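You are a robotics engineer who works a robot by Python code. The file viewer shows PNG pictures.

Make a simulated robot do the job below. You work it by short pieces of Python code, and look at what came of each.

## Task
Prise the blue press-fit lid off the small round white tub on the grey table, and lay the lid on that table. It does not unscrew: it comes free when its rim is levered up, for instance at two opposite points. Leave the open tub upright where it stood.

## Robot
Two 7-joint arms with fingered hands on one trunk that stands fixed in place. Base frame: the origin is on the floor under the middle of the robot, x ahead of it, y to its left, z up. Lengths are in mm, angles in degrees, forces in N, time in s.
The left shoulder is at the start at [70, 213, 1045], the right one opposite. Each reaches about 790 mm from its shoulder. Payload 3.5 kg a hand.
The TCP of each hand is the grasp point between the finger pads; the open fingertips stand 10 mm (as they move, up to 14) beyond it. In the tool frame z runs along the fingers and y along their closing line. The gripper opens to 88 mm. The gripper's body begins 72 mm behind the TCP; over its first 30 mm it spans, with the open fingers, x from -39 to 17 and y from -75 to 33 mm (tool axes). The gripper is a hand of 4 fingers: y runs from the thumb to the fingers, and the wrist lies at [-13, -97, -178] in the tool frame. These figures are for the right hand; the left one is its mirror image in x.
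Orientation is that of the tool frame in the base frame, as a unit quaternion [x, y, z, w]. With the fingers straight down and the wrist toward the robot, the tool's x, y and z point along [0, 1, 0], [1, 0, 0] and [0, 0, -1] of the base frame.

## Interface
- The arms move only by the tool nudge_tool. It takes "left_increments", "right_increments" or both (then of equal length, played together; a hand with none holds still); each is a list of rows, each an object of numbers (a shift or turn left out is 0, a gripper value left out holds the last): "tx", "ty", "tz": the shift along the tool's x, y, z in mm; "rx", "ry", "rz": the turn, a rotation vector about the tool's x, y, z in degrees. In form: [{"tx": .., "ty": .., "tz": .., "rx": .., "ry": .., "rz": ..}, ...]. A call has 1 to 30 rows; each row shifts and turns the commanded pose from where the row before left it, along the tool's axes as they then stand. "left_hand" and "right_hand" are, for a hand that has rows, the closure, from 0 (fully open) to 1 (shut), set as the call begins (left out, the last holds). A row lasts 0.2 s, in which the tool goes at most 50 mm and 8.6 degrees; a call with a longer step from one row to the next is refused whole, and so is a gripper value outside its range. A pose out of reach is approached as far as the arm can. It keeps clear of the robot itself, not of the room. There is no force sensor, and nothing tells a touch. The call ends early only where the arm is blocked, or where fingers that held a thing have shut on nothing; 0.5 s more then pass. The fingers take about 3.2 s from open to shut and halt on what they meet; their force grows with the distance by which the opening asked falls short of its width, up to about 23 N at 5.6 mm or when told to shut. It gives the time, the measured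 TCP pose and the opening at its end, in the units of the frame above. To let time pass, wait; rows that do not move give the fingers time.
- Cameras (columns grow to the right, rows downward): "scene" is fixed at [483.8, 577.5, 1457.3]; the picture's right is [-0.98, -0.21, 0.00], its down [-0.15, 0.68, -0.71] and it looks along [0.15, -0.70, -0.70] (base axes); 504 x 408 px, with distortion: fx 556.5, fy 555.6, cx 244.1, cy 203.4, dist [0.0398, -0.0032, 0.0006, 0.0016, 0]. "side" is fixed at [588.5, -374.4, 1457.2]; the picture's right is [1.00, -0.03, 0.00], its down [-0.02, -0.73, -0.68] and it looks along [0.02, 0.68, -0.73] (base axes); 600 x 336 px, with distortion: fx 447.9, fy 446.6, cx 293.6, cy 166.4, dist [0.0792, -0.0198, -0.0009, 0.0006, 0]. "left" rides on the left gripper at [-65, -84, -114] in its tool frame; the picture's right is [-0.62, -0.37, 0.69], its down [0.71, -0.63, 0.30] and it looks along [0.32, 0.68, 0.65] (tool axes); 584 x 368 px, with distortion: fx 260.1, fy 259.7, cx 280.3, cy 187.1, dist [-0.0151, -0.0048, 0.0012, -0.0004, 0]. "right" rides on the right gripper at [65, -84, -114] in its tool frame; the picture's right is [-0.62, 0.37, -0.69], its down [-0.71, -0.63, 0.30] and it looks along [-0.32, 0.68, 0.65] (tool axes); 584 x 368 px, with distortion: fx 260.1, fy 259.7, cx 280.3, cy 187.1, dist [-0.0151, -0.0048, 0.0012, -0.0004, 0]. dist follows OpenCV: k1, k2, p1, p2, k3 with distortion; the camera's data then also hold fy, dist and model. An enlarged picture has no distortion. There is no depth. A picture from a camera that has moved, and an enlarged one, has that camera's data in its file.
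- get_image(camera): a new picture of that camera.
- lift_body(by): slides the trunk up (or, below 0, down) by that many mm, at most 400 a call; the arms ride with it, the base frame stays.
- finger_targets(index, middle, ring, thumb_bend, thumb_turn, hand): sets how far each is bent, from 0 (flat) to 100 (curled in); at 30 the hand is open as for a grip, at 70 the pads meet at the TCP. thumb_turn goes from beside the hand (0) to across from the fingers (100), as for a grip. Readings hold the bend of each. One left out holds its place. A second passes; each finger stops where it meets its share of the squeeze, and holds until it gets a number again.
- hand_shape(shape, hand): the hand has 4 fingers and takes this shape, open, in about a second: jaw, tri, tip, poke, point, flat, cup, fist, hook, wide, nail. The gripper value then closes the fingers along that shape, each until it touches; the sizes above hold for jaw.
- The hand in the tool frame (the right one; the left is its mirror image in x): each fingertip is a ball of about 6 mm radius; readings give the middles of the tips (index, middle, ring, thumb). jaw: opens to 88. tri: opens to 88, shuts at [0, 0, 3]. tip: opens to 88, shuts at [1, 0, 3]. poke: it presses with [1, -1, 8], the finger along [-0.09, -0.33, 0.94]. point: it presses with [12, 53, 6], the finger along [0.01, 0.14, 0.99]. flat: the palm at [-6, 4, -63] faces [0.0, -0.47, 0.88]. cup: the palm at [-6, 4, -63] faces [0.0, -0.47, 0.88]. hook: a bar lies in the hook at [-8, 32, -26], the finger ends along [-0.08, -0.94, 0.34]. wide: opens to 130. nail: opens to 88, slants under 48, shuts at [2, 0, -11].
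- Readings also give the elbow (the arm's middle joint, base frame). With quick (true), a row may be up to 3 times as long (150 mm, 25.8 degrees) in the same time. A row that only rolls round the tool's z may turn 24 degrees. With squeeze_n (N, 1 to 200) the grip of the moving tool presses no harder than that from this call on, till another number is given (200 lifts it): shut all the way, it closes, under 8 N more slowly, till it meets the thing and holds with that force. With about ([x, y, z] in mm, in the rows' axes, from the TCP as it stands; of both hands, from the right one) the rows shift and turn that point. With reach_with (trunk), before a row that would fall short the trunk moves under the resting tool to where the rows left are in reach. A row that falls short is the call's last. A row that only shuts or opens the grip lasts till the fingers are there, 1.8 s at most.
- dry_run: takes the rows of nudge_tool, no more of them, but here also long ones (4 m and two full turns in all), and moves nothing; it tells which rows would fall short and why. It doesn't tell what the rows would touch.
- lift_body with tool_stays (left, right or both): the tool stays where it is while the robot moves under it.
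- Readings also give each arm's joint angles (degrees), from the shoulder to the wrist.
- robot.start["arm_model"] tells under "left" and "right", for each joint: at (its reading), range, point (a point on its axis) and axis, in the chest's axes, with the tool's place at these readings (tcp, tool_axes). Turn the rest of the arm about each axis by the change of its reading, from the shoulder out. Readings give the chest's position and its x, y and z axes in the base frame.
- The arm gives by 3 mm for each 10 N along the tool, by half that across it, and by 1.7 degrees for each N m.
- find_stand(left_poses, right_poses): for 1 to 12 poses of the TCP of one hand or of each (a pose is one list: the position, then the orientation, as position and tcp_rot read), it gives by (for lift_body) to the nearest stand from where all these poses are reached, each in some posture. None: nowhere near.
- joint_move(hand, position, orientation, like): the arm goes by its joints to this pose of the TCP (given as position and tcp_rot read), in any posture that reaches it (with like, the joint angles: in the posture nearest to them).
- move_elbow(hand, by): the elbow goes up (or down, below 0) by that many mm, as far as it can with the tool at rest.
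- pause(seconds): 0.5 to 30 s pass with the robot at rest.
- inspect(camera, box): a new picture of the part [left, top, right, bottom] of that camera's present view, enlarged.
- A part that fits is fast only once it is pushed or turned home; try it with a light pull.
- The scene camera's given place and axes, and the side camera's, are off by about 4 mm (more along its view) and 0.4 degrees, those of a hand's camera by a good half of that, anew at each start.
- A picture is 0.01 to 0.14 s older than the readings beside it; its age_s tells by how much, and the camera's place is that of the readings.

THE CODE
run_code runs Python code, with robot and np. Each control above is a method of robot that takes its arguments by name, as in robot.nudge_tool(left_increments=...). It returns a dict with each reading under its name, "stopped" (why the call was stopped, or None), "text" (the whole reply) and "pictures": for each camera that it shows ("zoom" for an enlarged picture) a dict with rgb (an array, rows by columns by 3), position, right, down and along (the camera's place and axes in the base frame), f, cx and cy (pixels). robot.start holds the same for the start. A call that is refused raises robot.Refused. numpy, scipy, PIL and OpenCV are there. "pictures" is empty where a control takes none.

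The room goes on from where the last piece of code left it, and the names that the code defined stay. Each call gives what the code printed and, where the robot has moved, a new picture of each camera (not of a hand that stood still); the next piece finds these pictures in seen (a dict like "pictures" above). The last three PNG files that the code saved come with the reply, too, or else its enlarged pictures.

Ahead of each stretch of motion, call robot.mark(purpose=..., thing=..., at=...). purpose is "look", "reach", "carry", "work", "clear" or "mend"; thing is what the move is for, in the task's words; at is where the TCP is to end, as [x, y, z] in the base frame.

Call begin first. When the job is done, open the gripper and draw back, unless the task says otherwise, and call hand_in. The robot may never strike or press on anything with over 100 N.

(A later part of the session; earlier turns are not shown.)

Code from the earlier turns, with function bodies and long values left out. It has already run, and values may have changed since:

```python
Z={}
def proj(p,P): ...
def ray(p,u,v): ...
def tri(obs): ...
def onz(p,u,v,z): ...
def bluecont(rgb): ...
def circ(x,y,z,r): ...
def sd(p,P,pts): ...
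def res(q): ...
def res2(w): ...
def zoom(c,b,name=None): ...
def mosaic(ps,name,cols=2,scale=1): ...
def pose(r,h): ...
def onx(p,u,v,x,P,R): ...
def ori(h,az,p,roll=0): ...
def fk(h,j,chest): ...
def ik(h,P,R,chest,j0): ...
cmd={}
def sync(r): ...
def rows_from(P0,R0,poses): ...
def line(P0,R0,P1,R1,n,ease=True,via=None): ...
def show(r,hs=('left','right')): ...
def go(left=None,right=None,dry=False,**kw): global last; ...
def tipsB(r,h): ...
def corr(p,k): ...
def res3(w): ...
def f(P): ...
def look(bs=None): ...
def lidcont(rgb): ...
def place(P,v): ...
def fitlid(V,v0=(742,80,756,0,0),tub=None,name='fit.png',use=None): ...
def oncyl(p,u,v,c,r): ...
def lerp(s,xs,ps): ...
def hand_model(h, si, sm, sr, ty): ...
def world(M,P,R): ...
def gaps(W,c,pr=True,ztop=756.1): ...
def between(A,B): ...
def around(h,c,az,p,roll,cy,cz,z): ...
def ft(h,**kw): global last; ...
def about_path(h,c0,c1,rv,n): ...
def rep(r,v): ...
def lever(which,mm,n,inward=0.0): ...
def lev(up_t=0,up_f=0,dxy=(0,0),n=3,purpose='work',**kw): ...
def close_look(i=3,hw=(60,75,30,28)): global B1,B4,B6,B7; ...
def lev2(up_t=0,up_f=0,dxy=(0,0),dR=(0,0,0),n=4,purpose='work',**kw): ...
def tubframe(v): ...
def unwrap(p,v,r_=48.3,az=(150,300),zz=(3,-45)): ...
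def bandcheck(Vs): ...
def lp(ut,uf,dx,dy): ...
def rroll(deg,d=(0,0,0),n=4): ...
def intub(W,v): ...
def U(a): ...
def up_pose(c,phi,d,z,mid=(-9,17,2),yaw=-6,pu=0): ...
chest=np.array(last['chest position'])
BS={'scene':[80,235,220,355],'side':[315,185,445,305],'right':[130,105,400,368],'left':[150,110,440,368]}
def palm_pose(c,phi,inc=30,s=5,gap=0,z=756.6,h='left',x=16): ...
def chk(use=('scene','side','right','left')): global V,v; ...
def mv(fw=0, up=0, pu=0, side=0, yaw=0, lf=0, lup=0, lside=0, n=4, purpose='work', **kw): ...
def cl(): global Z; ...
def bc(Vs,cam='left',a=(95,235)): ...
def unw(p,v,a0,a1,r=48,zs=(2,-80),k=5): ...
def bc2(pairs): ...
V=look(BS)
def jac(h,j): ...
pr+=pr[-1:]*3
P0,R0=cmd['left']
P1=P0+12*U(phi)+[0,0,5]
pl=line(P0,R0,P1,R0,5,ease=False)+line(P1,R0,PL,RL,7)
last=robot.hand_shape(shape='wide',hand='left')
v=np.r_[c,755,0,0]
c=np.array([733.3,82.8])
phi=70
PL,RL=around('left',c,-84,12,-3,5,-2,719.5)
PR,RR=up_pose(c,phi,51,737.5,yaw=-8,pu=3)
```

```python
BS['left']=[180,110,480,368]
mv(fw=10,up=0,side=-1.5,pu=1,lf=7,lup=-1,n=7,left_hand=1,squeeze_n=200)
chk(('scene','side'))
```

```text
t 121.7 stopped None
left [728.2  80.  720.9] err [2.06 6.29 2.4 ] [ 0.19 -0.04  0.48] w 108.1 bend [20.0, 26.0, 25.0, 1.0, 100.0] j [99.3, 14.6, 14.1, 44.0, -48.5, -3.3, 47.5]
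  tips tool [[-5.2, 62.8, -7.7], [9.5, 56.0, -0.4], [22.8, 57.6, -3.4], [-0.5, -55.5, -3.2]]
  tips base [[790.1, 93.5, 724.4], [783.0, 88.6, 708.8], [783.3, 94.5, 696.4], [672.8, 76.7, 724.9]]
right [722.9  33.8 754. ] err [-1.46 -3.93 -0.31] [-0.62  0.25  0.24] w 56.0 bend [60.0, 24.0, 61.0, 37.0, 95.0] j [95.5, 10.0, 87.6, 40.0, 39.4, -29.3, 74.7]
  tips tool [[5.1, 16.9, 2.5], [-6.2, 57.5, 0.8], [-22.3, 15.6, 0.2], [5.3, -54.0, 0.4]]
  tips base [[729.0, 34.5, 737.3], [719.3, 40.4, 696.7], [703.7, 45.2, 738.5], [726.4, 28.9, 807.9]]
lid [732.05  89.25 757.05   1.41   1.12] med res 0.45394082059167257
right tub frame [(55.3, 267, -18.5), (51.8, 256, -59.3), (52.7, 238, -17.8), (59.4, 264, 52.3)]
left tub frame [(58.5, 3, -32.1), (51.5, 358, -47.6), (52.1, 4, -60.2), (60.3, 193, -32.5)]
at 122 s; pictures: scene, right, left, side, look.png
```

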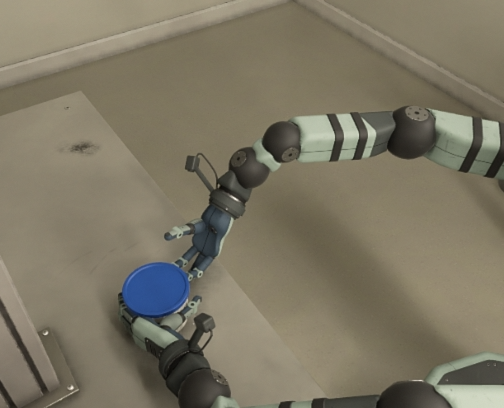

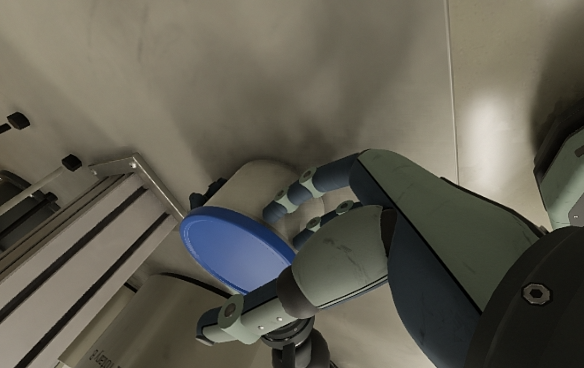

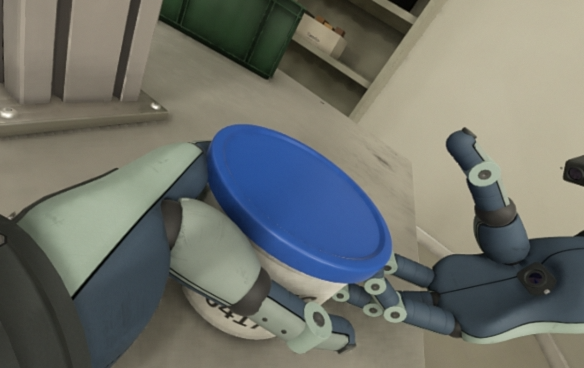

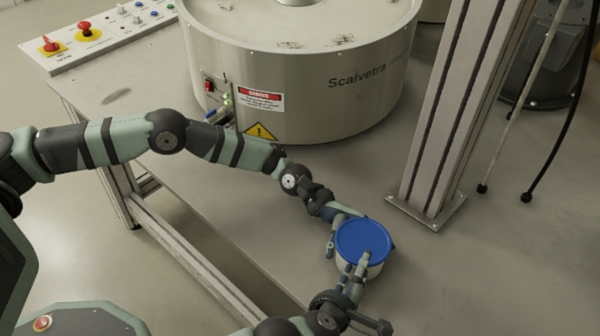

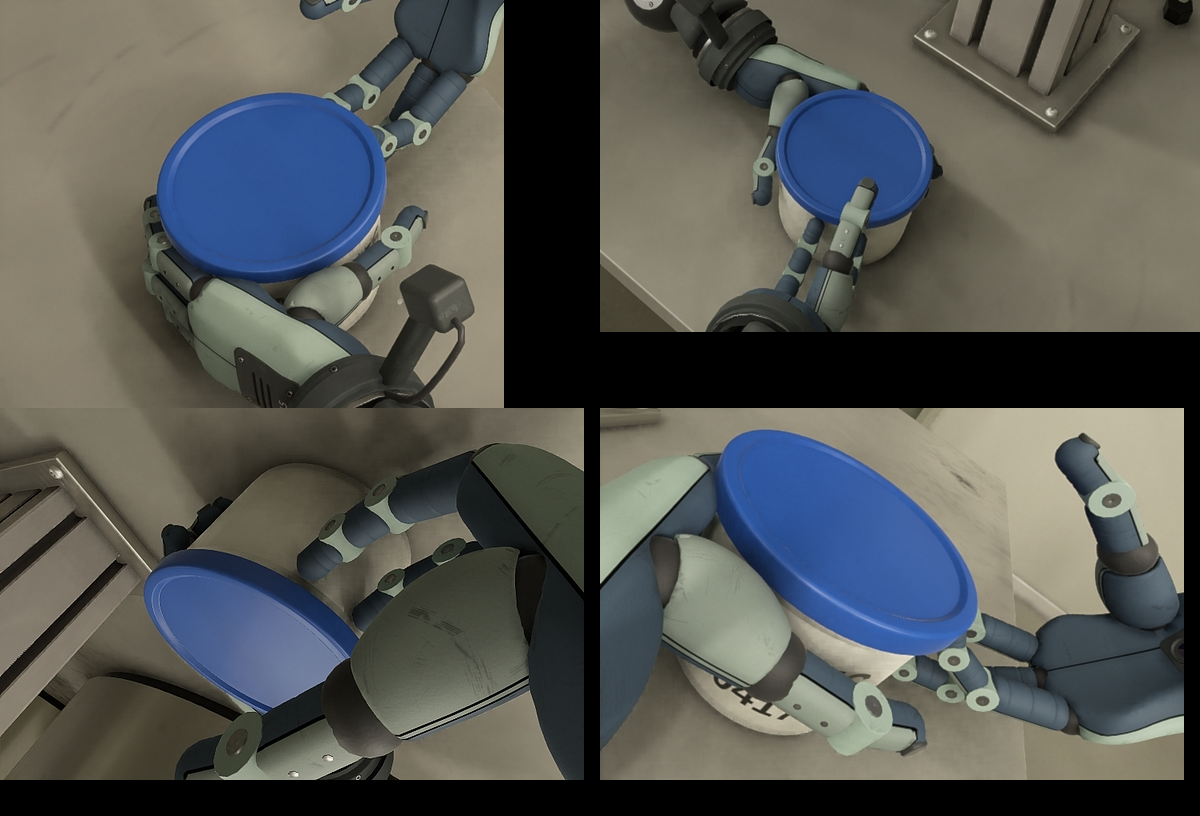

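```python
mv(fw=10,up=3,side=-1.5,pu=2,lf=9,lup=-1,n=6)
chk(('scene','side'));cl();V_h2=V;Z_h2=Z
```

```text
t 123.4 stopped None
left [727.9  80.2 720.6] err [ 4.84 14.95  3.1 ] [ 0.1  -0.02  1.4 ] w 108.6 bend [17.0, 27.0, 25.0, 2.0, 100.0] j [100.5, 14.7, 13.6, 46.5, -47.7, -1.5, 46.9]
  tips tool [[-4.7, 65.8, -9.6], [9.0, 54.8, 0.2], [22.6, 56.1, -3.5], [0.3, -55.8, -2.2]]
  tips base [[792.3, 97.0, 723.8], [781.5, 88.9, 708.9], [781.3, 95.4, 696.4], [672.4, 75.2, 723.7]]
right [726.4  33.8 754. ] err [  0.22 -13.31  -3.18] [-1.35  0.84 -0.4 ] w 56.0 bend [59.0, 22.0, 60.0, 37.0, 95.0] j [94.8, 9.4, 88.1, 38.9, 38.5, -29.0, 75.0]
  tips tool [[4.3, 16.6, 3.5], [-6.2, 61.8, 1.8], [-24.5, 18.0, -1.1], [5.3, -54.0, 0.4]]
  tips base [[732.3, 36.0, 737.7], [723.6, 42.7, 692.6], [704.8, 45.8, 736.2], [729.7, 27.8, 807.8]]
lid [733.34  91.74 758.14   1.25   3.56] med res 0.3447223122738541
right tub frame [(56.2, 270, -19.3), (50.8, 263, -64.9), (53.9, 240, -22.4), (63.2, 264, 50.8)]
left tub frame [(60.9, 4, -31.3), (50.9, 356, -46.5), (51.2, 3, -59.2), (61.5, 196, -37.3)]
at 123 s; pictures: scene, right, side, look.png, close.png
```

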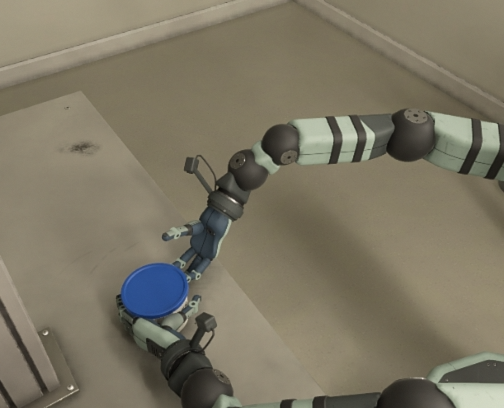

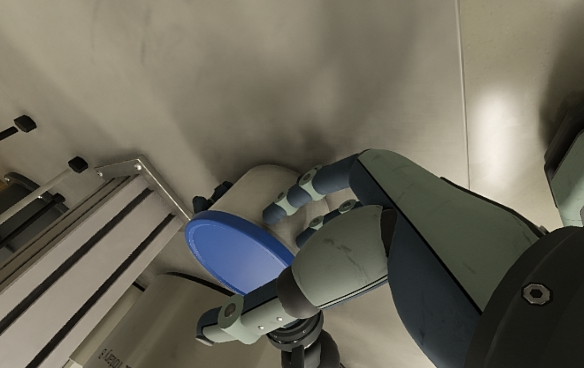

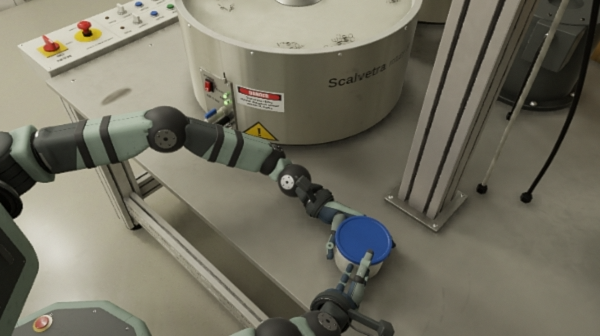

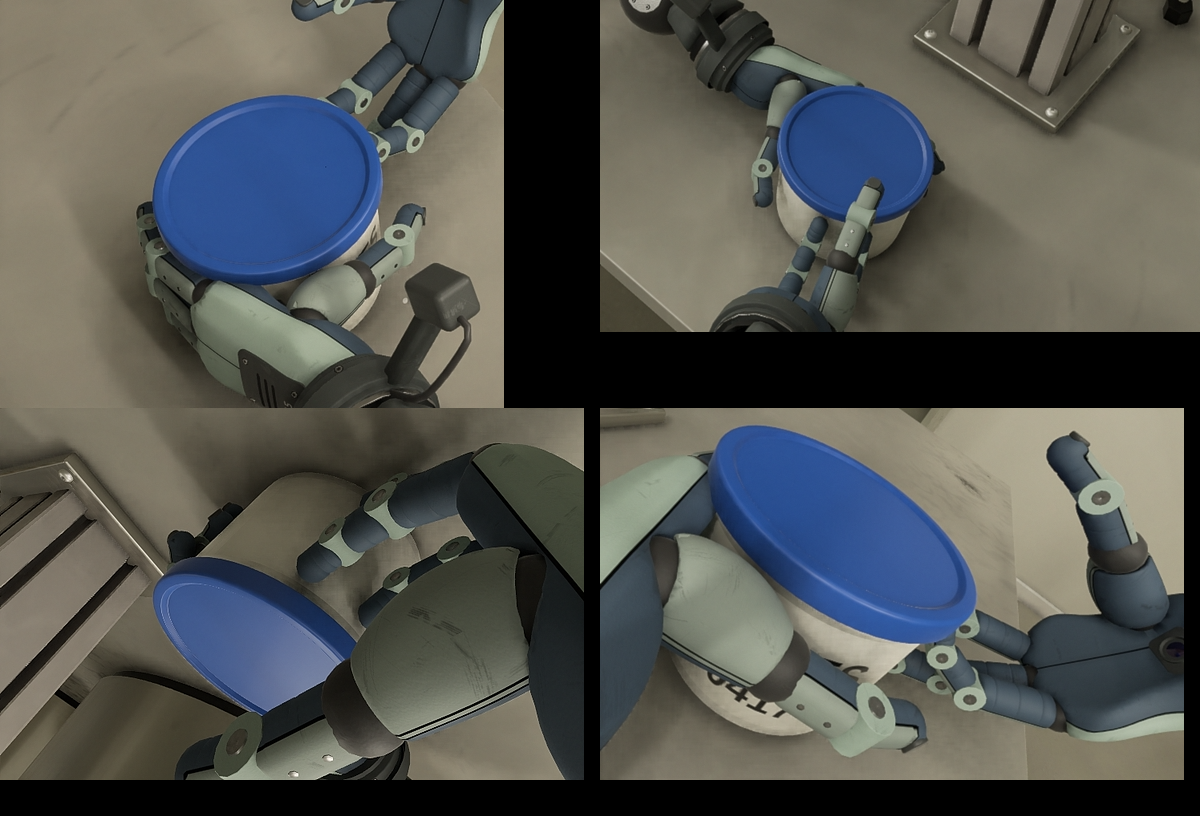

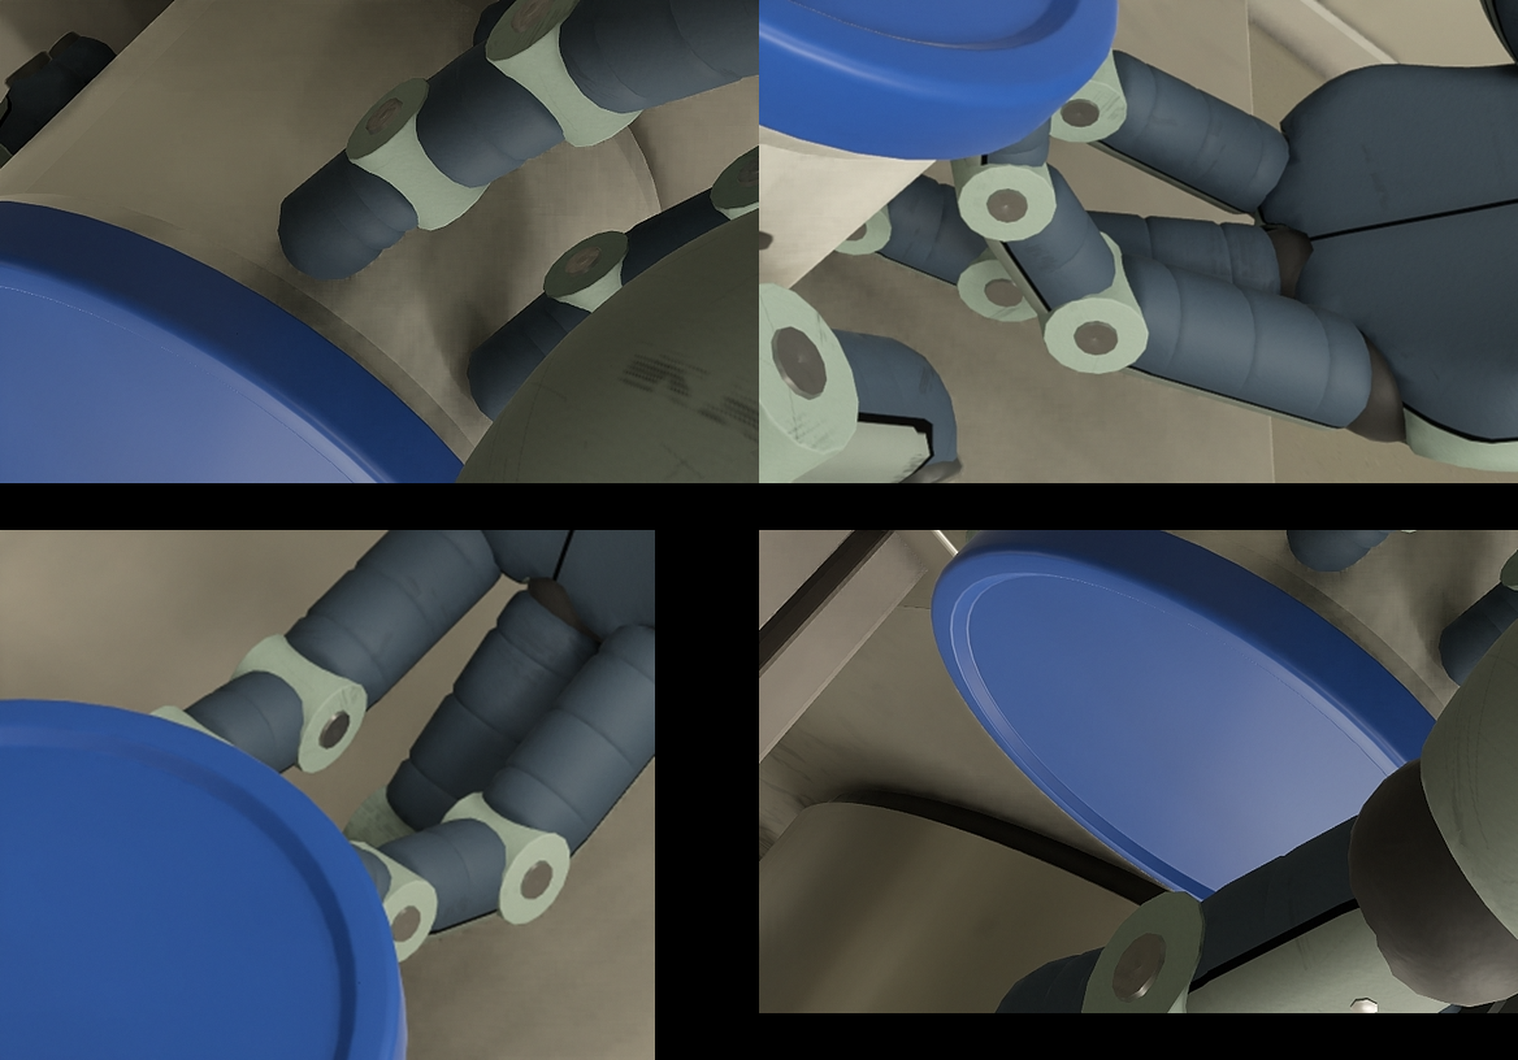

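```python
mv(fw=2,up=3.5,side=-1.5,pu=-3.5,yaw=3,n=4)
chk(('scene','side'));cl()
```

```text
t 124.7 stopped None
left [727.   81.5 720.5] err [ 3.94 16.25  3.  ] [-0.19  0.14  1.37] w 109.4 bend [17.0, 27.0, 25.0, 2.0, 100.0] j [100.3, 14.8, 13.7, 46.4, -47.9, -1.6, 47.0]
  tips tool [[-3.7, 67.3, -9.6], [8.6, 54.8, -0.2], [22.6, 56.1, -3.5], [-0.5, -55.3, -3.4]]
  tips base [[792.8, 98.7, 722.4], [780.6, 90.4, 709.1], [780.3, 96.5, 696.0], [671.9, 77.6, 724.7]]
right [729.2  37.9 760.3] err [  3.06 -13.02  -0.58] [-1.35  0.67 -0.32] w 57.1 bend [59.0, 22.0, 64.0, 37.0, 95.0] j [98.0, 0.7, 78.9, 22.8, 40.2, -42.6, 73.5]
  tips tool [[4.7, 18.5, 4.5], [-3.0, 60.1, 3.3], [-25.0, 14.0, -1.7], [5.3, -54.0, 0.4]]
  tips base [[735.5, 40.3, 741.9], [728.3, 43.1, 700.3], [706.0, 47.3, 746.3], [733.8, 35.1, 814.3]]
lid [732.91  93.88 759.31  -0.93   4.73] med res 0.4046118441673162
right tub frame [(53.5, 274, -18.1), (49.8, 270, -60.0), (53.1, 241, -15.7), (59.7, 267, 53.9)]
left tub frame [(62.7, 5, -32.3), (51.3, 357, -46.6), (52.1, 4, -59.6), (60.4, 195, -39.2)]
at 125 s; pictures: scene, right, side, look.png, close.png
```

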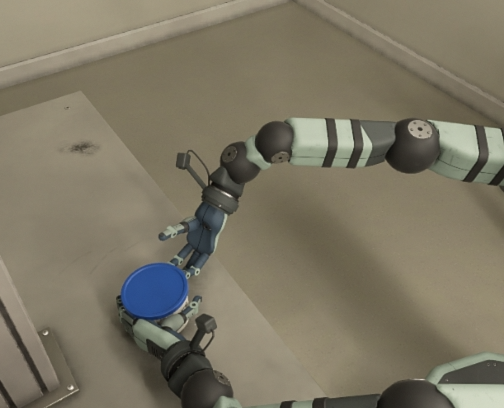

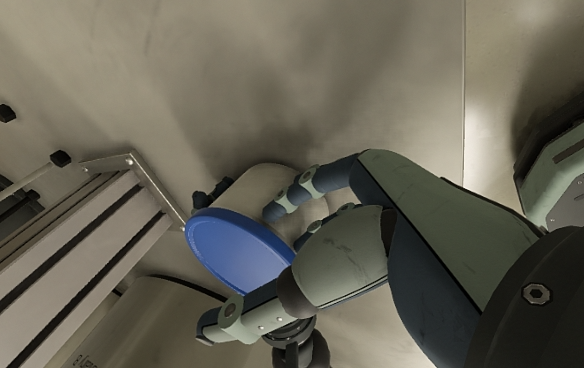

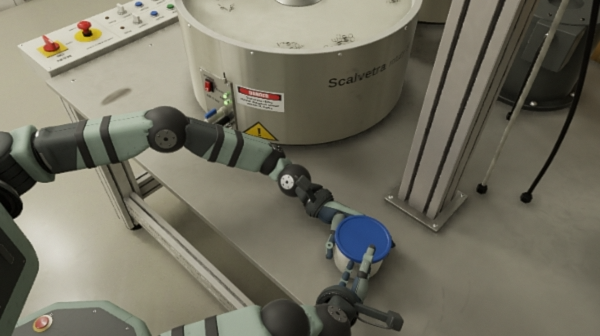

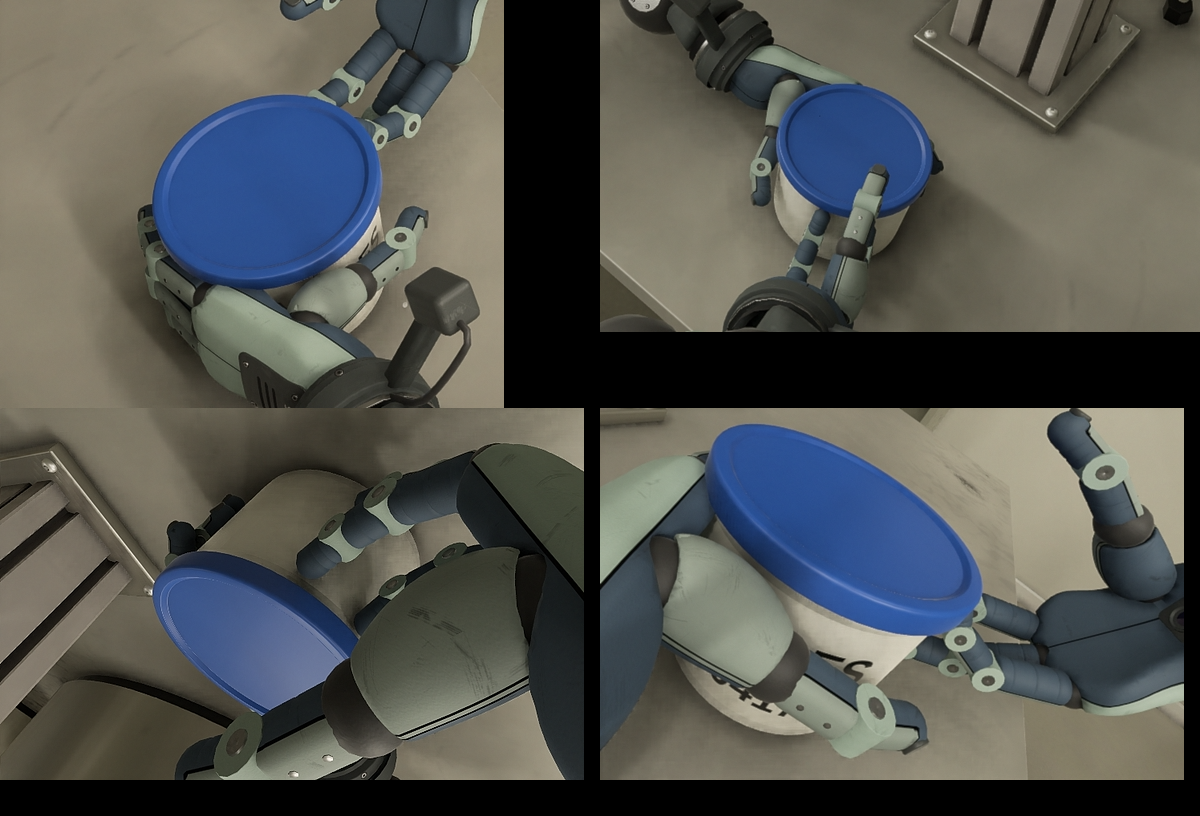

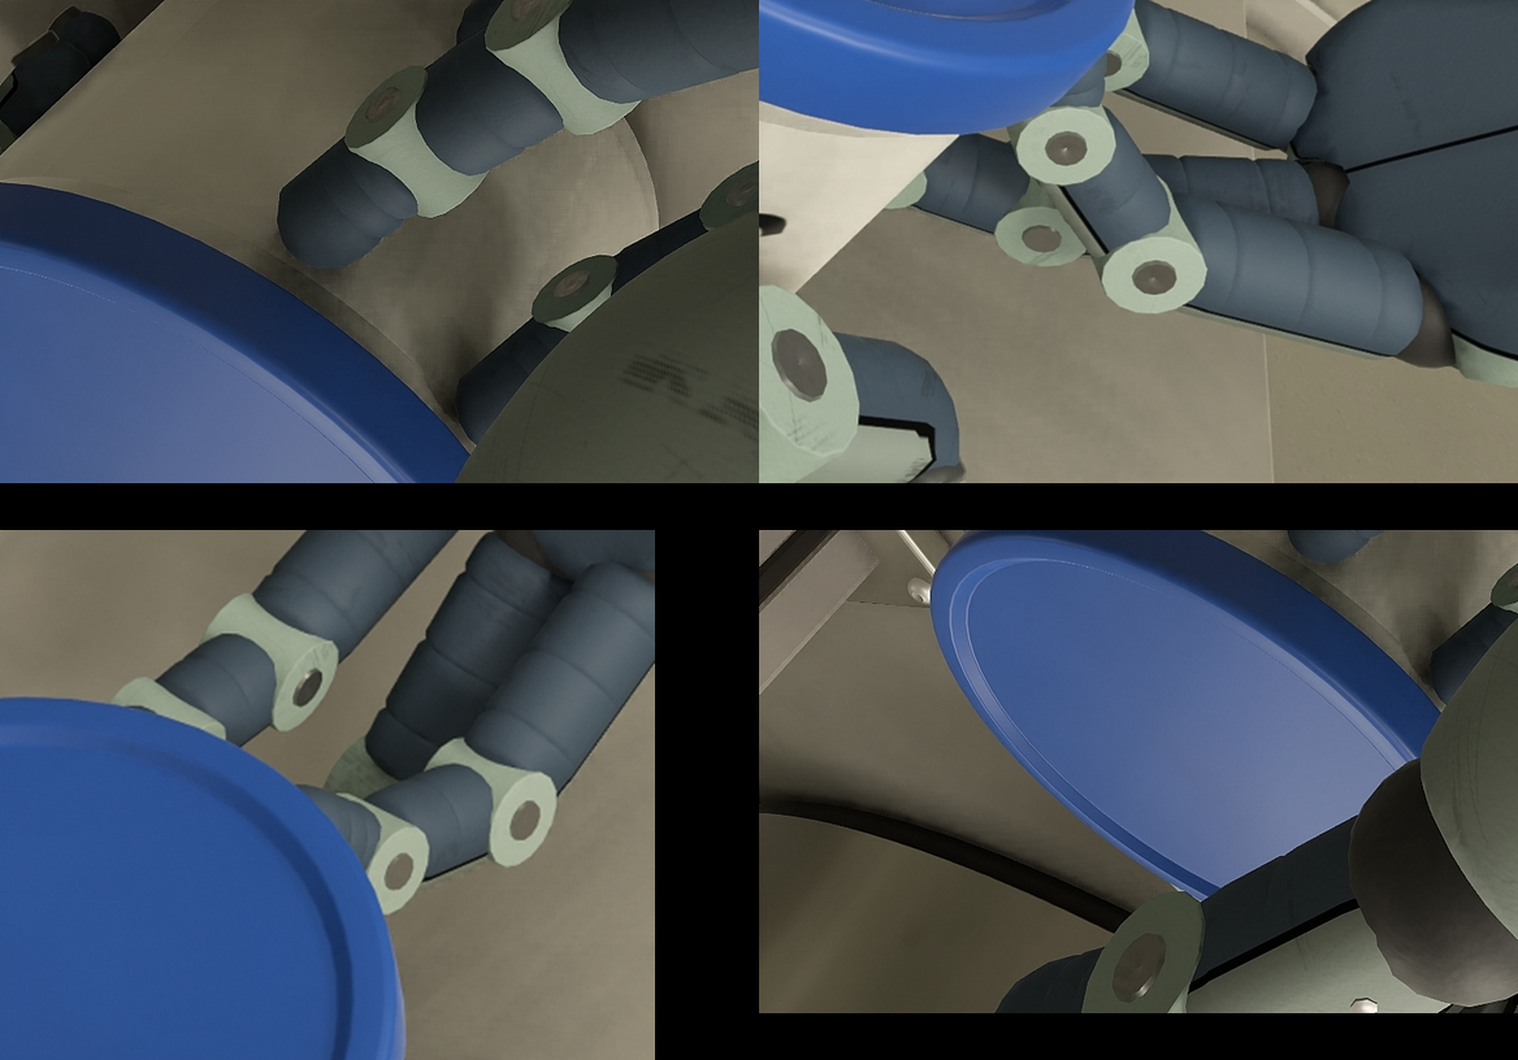

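```python
ft('right',index=70,ring=69)
V=look(BS);cl();v=fitlid(V,v0=v,use=['scene','side'],name=None);tubframe(v)
```

```text
t 126.0 stopped None
left [727.1  80.8 721.6] err [ 4.04 15.55  4.1 ] [0.1  0.22 1.32] w 109.6 bend [17.0, 28.0, 25.0, 2.0, 100.0] j [100.5, 14.7, 13.6, 46.4, -47.8, -1.8, 47.1]
  tips tool [[-3.7, 67.3, -9.6], [8.5, 54.4, 0.9], [22.6, 56.1, -3.5], [-0.5, -55.3, -3.4]]
  tips base [[793.0, 97.9, 723.5], [780.4, 88.6, 710.1], [780.4, 95.9, 697.1], [672.0, 77.0, 725.9]]
right [728.6  36.8 759.2] err [  2.46 -14.12  -1.68] [-1.7   0.58 -0.17] w 48.8 bend [67.0, 21.0, 70.0, 37.0, 95.0] j [98.0, 0.6, 78.7, 22.9, 40.3, -42.4, 73.3]
  tips tool [[5.0, 10.5, 2.9], [-10.5, 63.5, 1.5], [-21.4, 6.5, -1.2], [5.3, -54.0, 0.4]]
  tips base [[734.4, 37.4, 748.8], [720.2, 43.2, 695.7], [708.8, 44.9, 752.6], [733.1, 34.4, 813.2]]
lid [735.02  93.28 761.4   -0.37   8.45] med res 0.372809818580649
right tub frame [(55.8, 271, -13.0), (49.9, 264, -67.4), (54.3, 243, -12.6), (59.9, 261, 50.7)]
left tub frame [(62.8, 4, -29.5), (52.2, 355, -44.6), (53.9, 3, -57.4), (59.7, 196, -44.0)]
at 126 s; pictures: scene, right, side, look.png, close.png
```

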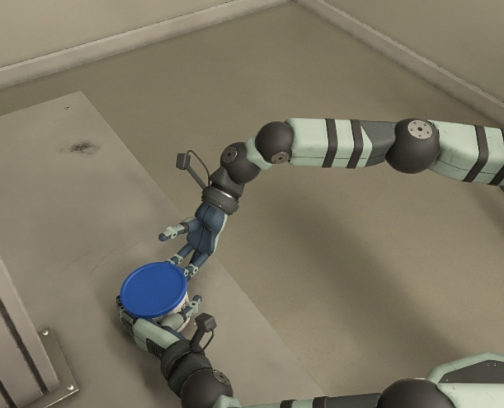

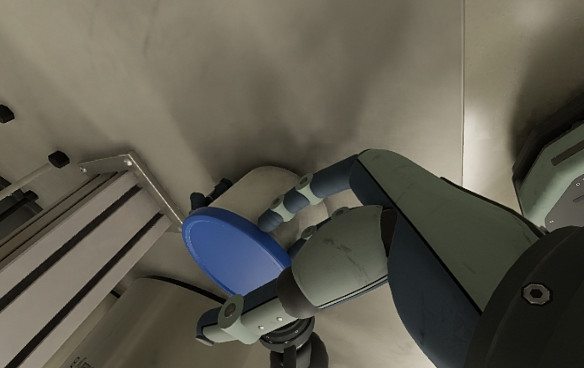

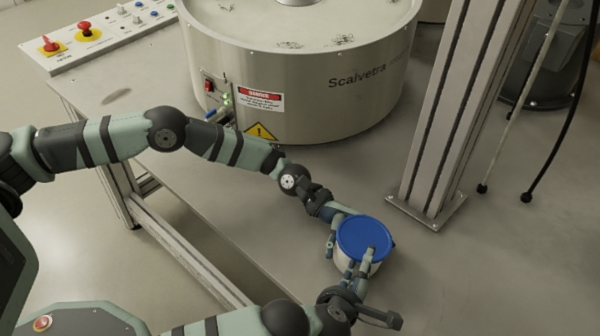

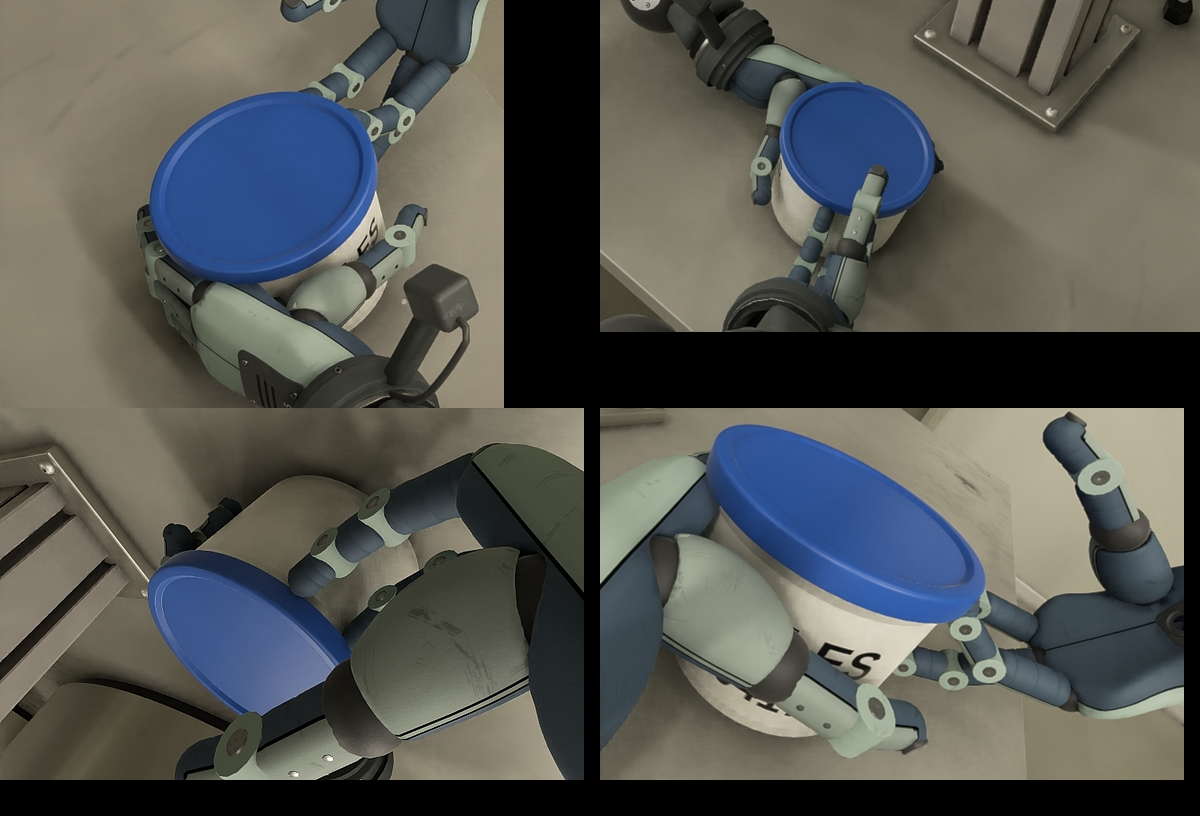

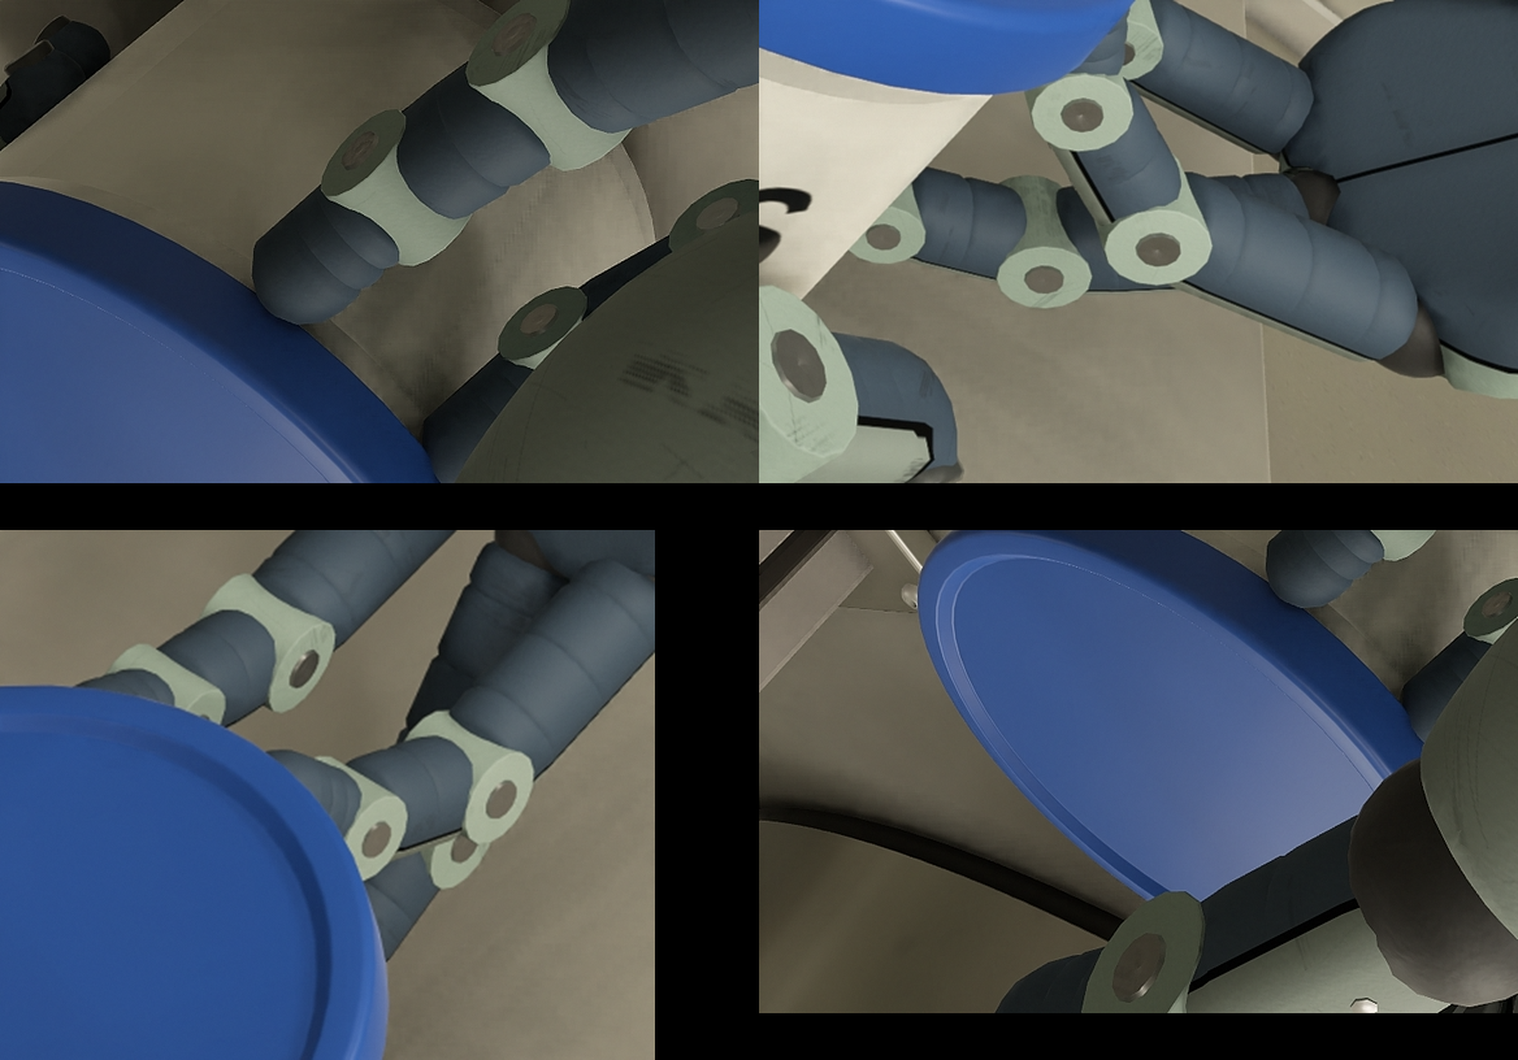

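```python
bc2([(V_h2,Z_h2),(V,Z)])
Zs=[zoom('left',[200,200,440,368]) for i in range(2)]
print(np.abs(Zs[0]['rgb'].astype(int)-Zs[1]['rgb']).mean())
mosaic(Zs[:1],'z.png',cols=1,scale=2)
```

```text
lid [733.29  91.4  756.86   1.8    2.69] med res 0.2647740808349288
hidden by the overhang 2.2016636266536156
lid [734.82  92.99 760.05  -0.07   7.29] med res 0.2432345153698724
hidden by the overhang 2.345366855795508
9.920872305690578
at 126 s; pictures: band.png, z.png
```

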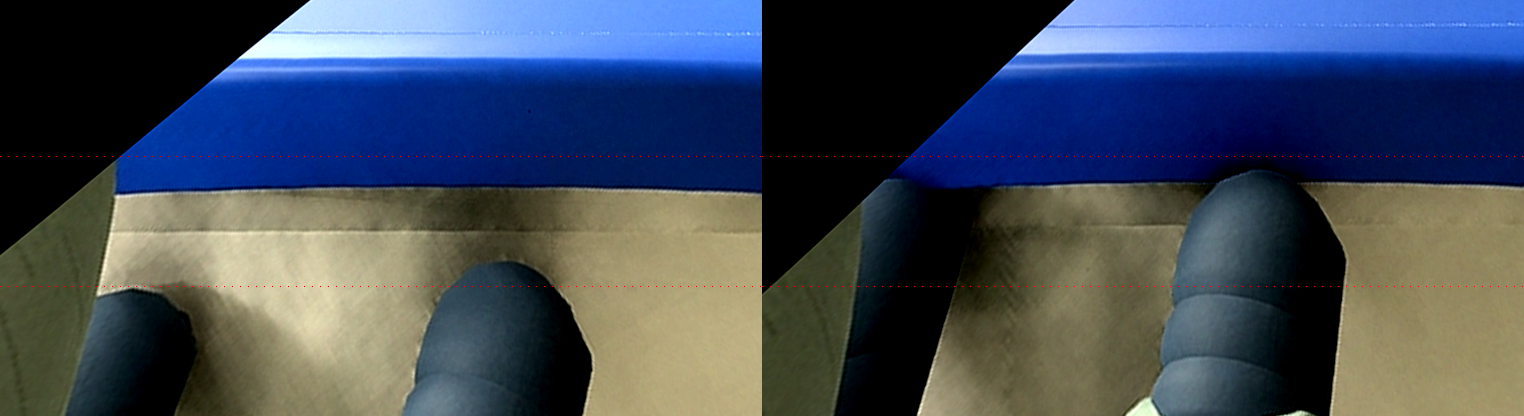

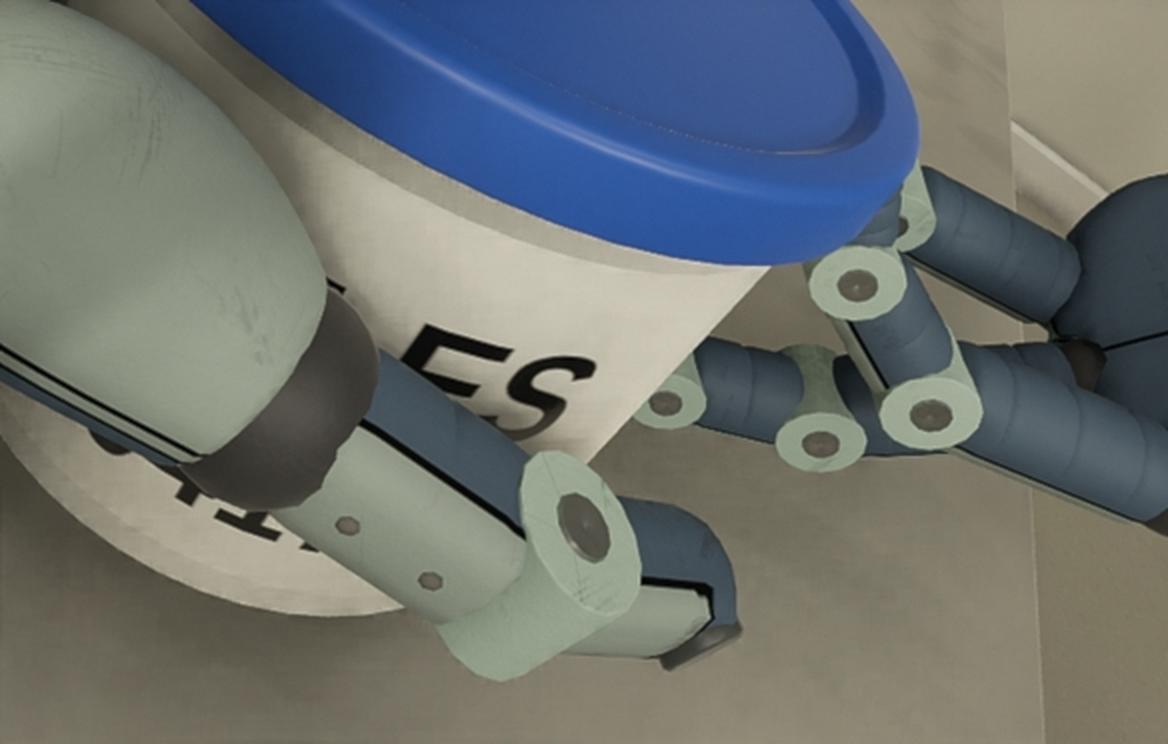

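```python
def up_poseL(c,phi,d,z,mid=(9,12.5,1.5),yaw=8,pu=0): return up_pose(c,phi,d,z,mid,yaw,pu)
for c_ in([705,70],[712,74],[724,85]):
  for ph in(-66,-70,-74):
    PL,RL=up_poseL(c_,ph,40,745);PR,RR=palm_pose(c_,ph,h='right',gap=-10)
    a,ea=ik('left',PL,RL,chest,np.array([98,25,60,45,20,-20,110.]));b,eb=ik('right',PR,RR,chest,np.array([90,5,60,45,-20,-10,0.]))
    print(c_,ph,a.round(),round(ea,1),b.round(),round(eb,1))
P0,R0=cmd['right'];P1=P0-15*U(phi)+[0,0,-6];P2=P0-60*U(phi-10)+[0,0,32]
pr=line(P0,R0,P1,R0,4,ease=False)+line(P1,R0,P2,R0,6,via=P1-35*U(phi-10))
P0,R0=cmd['left'];P1=P0+12*U(phi)+[0,0,1];P2=P1+[-18,-17,-2]
pl=line(P0,R0,P1,R0,4,ease=False)+[(P1,R0)]+line(P1,R0,P2,R0,6);pr+=pr[-1:]
robot.mark(purpose='mend',thing='white tub',at=P2.tolist())
go(pl,pr,left_hand=0.1)
last=robot.hand_shape(shape='flat',hand='right');show(last)
v=np.array([712,74,756.6,0,.5]);chk(('scene','side'))
```

```text
[705, 70] -66 [110.  33.  58.  67.  18. -34.  95.] 0.0 [ 97.   7.  56.  51. -12.  -4.  -2.] 0.0
[705, 70] -70 [109.  30.  57.  61.  16. -41.  93.] 0.0 [98.  8. 56. 55. -9.  2. -2.] 0.0
[705, 70] -74 [107.  28.  55.  54.  13. -49.  92.] 0.0 [99.  8. 57. 58. -6.  8. -1.] 0.0
[712, 74] -66 [109.  32.  58.  63.  17. -36.  95.] 0.0 [ 95.   5.  56.  46. -11.  -6.  -1.] 0.0
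[712, 74] -70 [108.  29.  57.  57.  15. -43.  93.] 0.0 [97.  6. 56. 51. -9.  0. -1.] 0.0
[712, 74] -74 [106.  26.  55.  50.  12. -51.  92.] 0.0 [98.  6. 57. 54. -6.  6. -1.] 0.0
[724, 85] -66 [108.  30.  57.  57.  16. -40.  94.] 0.0 [ 92.  -1.  56.  35. -11. -11.  -1.] 0.0
[724, 85] -70 [106.  27.  55.  50.  13. -48.  93.] 0.0 [94.  1. 57. 41. -8. -4. -0.] 0.0
[724, 85] -74 [104.  23.  54.  41.  10. -56.  93.] 0.0 [96.  2. 57. 46. -5.  3.  0.] 0.0
t 129.4 stopped None
left [710.1  61.3 718. ] err [0.93 1.77 1.5 ] [0.29 0.13 0.03] w 119.9 bend [17.0, 20.0, 18.0, 0.0, 100.0] j [103.8, 13.7, 12.4, 54.5, -47.9, 2.0, 43.9]
  tips tool [[-4.9, 66.0, -8.8], [9.1, 64.5, -6.9], [23.0, 65.3, -8.0], [0.3, -65.3, -6.9]]
  tips base [[775.2, 75.8, 721.1], [772.8, 76.7, 707.1], [772.5, 80.7, 693.7], [644.6, 61.2, 722.7]]
right [695.6  -2.  793.3] err [-0.54 -0.96  0.42] [0.08 0.01 0.17] w 41.9 bend [71.0, 23.0, 70.0, 37.0, 95.0] j [98.6, 18.9, 94.2, 50.5, 49.1, -28.1, 71.1]
  tips tool [[5.6, 3.1, 2.9], [-8.8, 59.9, 1.6], [-21.6, 7.4, -0.4], [5.3, -54.0, 0.4]]
  tips base [[702.0, -1.6, 790.3], [689.3, 5.6, 733.5], [676.0, 7.0, 785.9], [699.6, -6.1, 847.3]]
t 130.3 stopped None
left [709.9  61.3 718.3] err [0.73 1.77 1.8 ] [0.29 0.13 0.03] w 118.4 bend [19.0, 20.0, 18.0, 0.0, 100.0] j [103.9, 13.7, 12.3, 54.6, -47.9, 2.1, 43.8]
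  tips tool [[-5.3, 64.2, -6.8], [9.1, 64.5, -6.9], [23.0, 65.3, -8.0], [0.3, -65.3, -6.9]]
  tips base [[773.4, 73.6, 721.4], [772.6, 76.7, 707.4], [772.3, 80.7, 694.0], [644.4, 61.2, 723.0]]
right [695.6  -2.2 793.4] err [-0.54 -1.16  0.52] [0.02 0.11 0.08] w 80.6 bend [2.0, 4.0, 6.0, 33.0, 16.0] j [98.6, 18.9, 94.2, 50.5, 49.1, -28.1, 71.1]
  tips tool [[9.5, 79.1, -17.8], [-9.1, 85.5, -13.0], [-27.6, 77.1, -14.1], [40.5, 42.9, -36.7]]
  tips base [[698.0, -19.2, 713.6], [683.2, -6.7, 707.4], [665.9, -0.3, 715.8], [717.6, -50.8, 748.9]]
lid [716.27  65.23 756.53   0.11   0.93] med res 0.40047171068123666
right tub frame [(86.4, 258, -42.9), (79.1, 246, -49.2), (82.5, 233, -40.9), (116.1, 271, -7.4)]
left tub frame [(58.0, 8, -34.7), (57.9, 11, -48.7), (58.5, 15, -62.1), (71.7, 183, -34.1)]
at 130 s; pictures: scene, right, left, side, look.png
```

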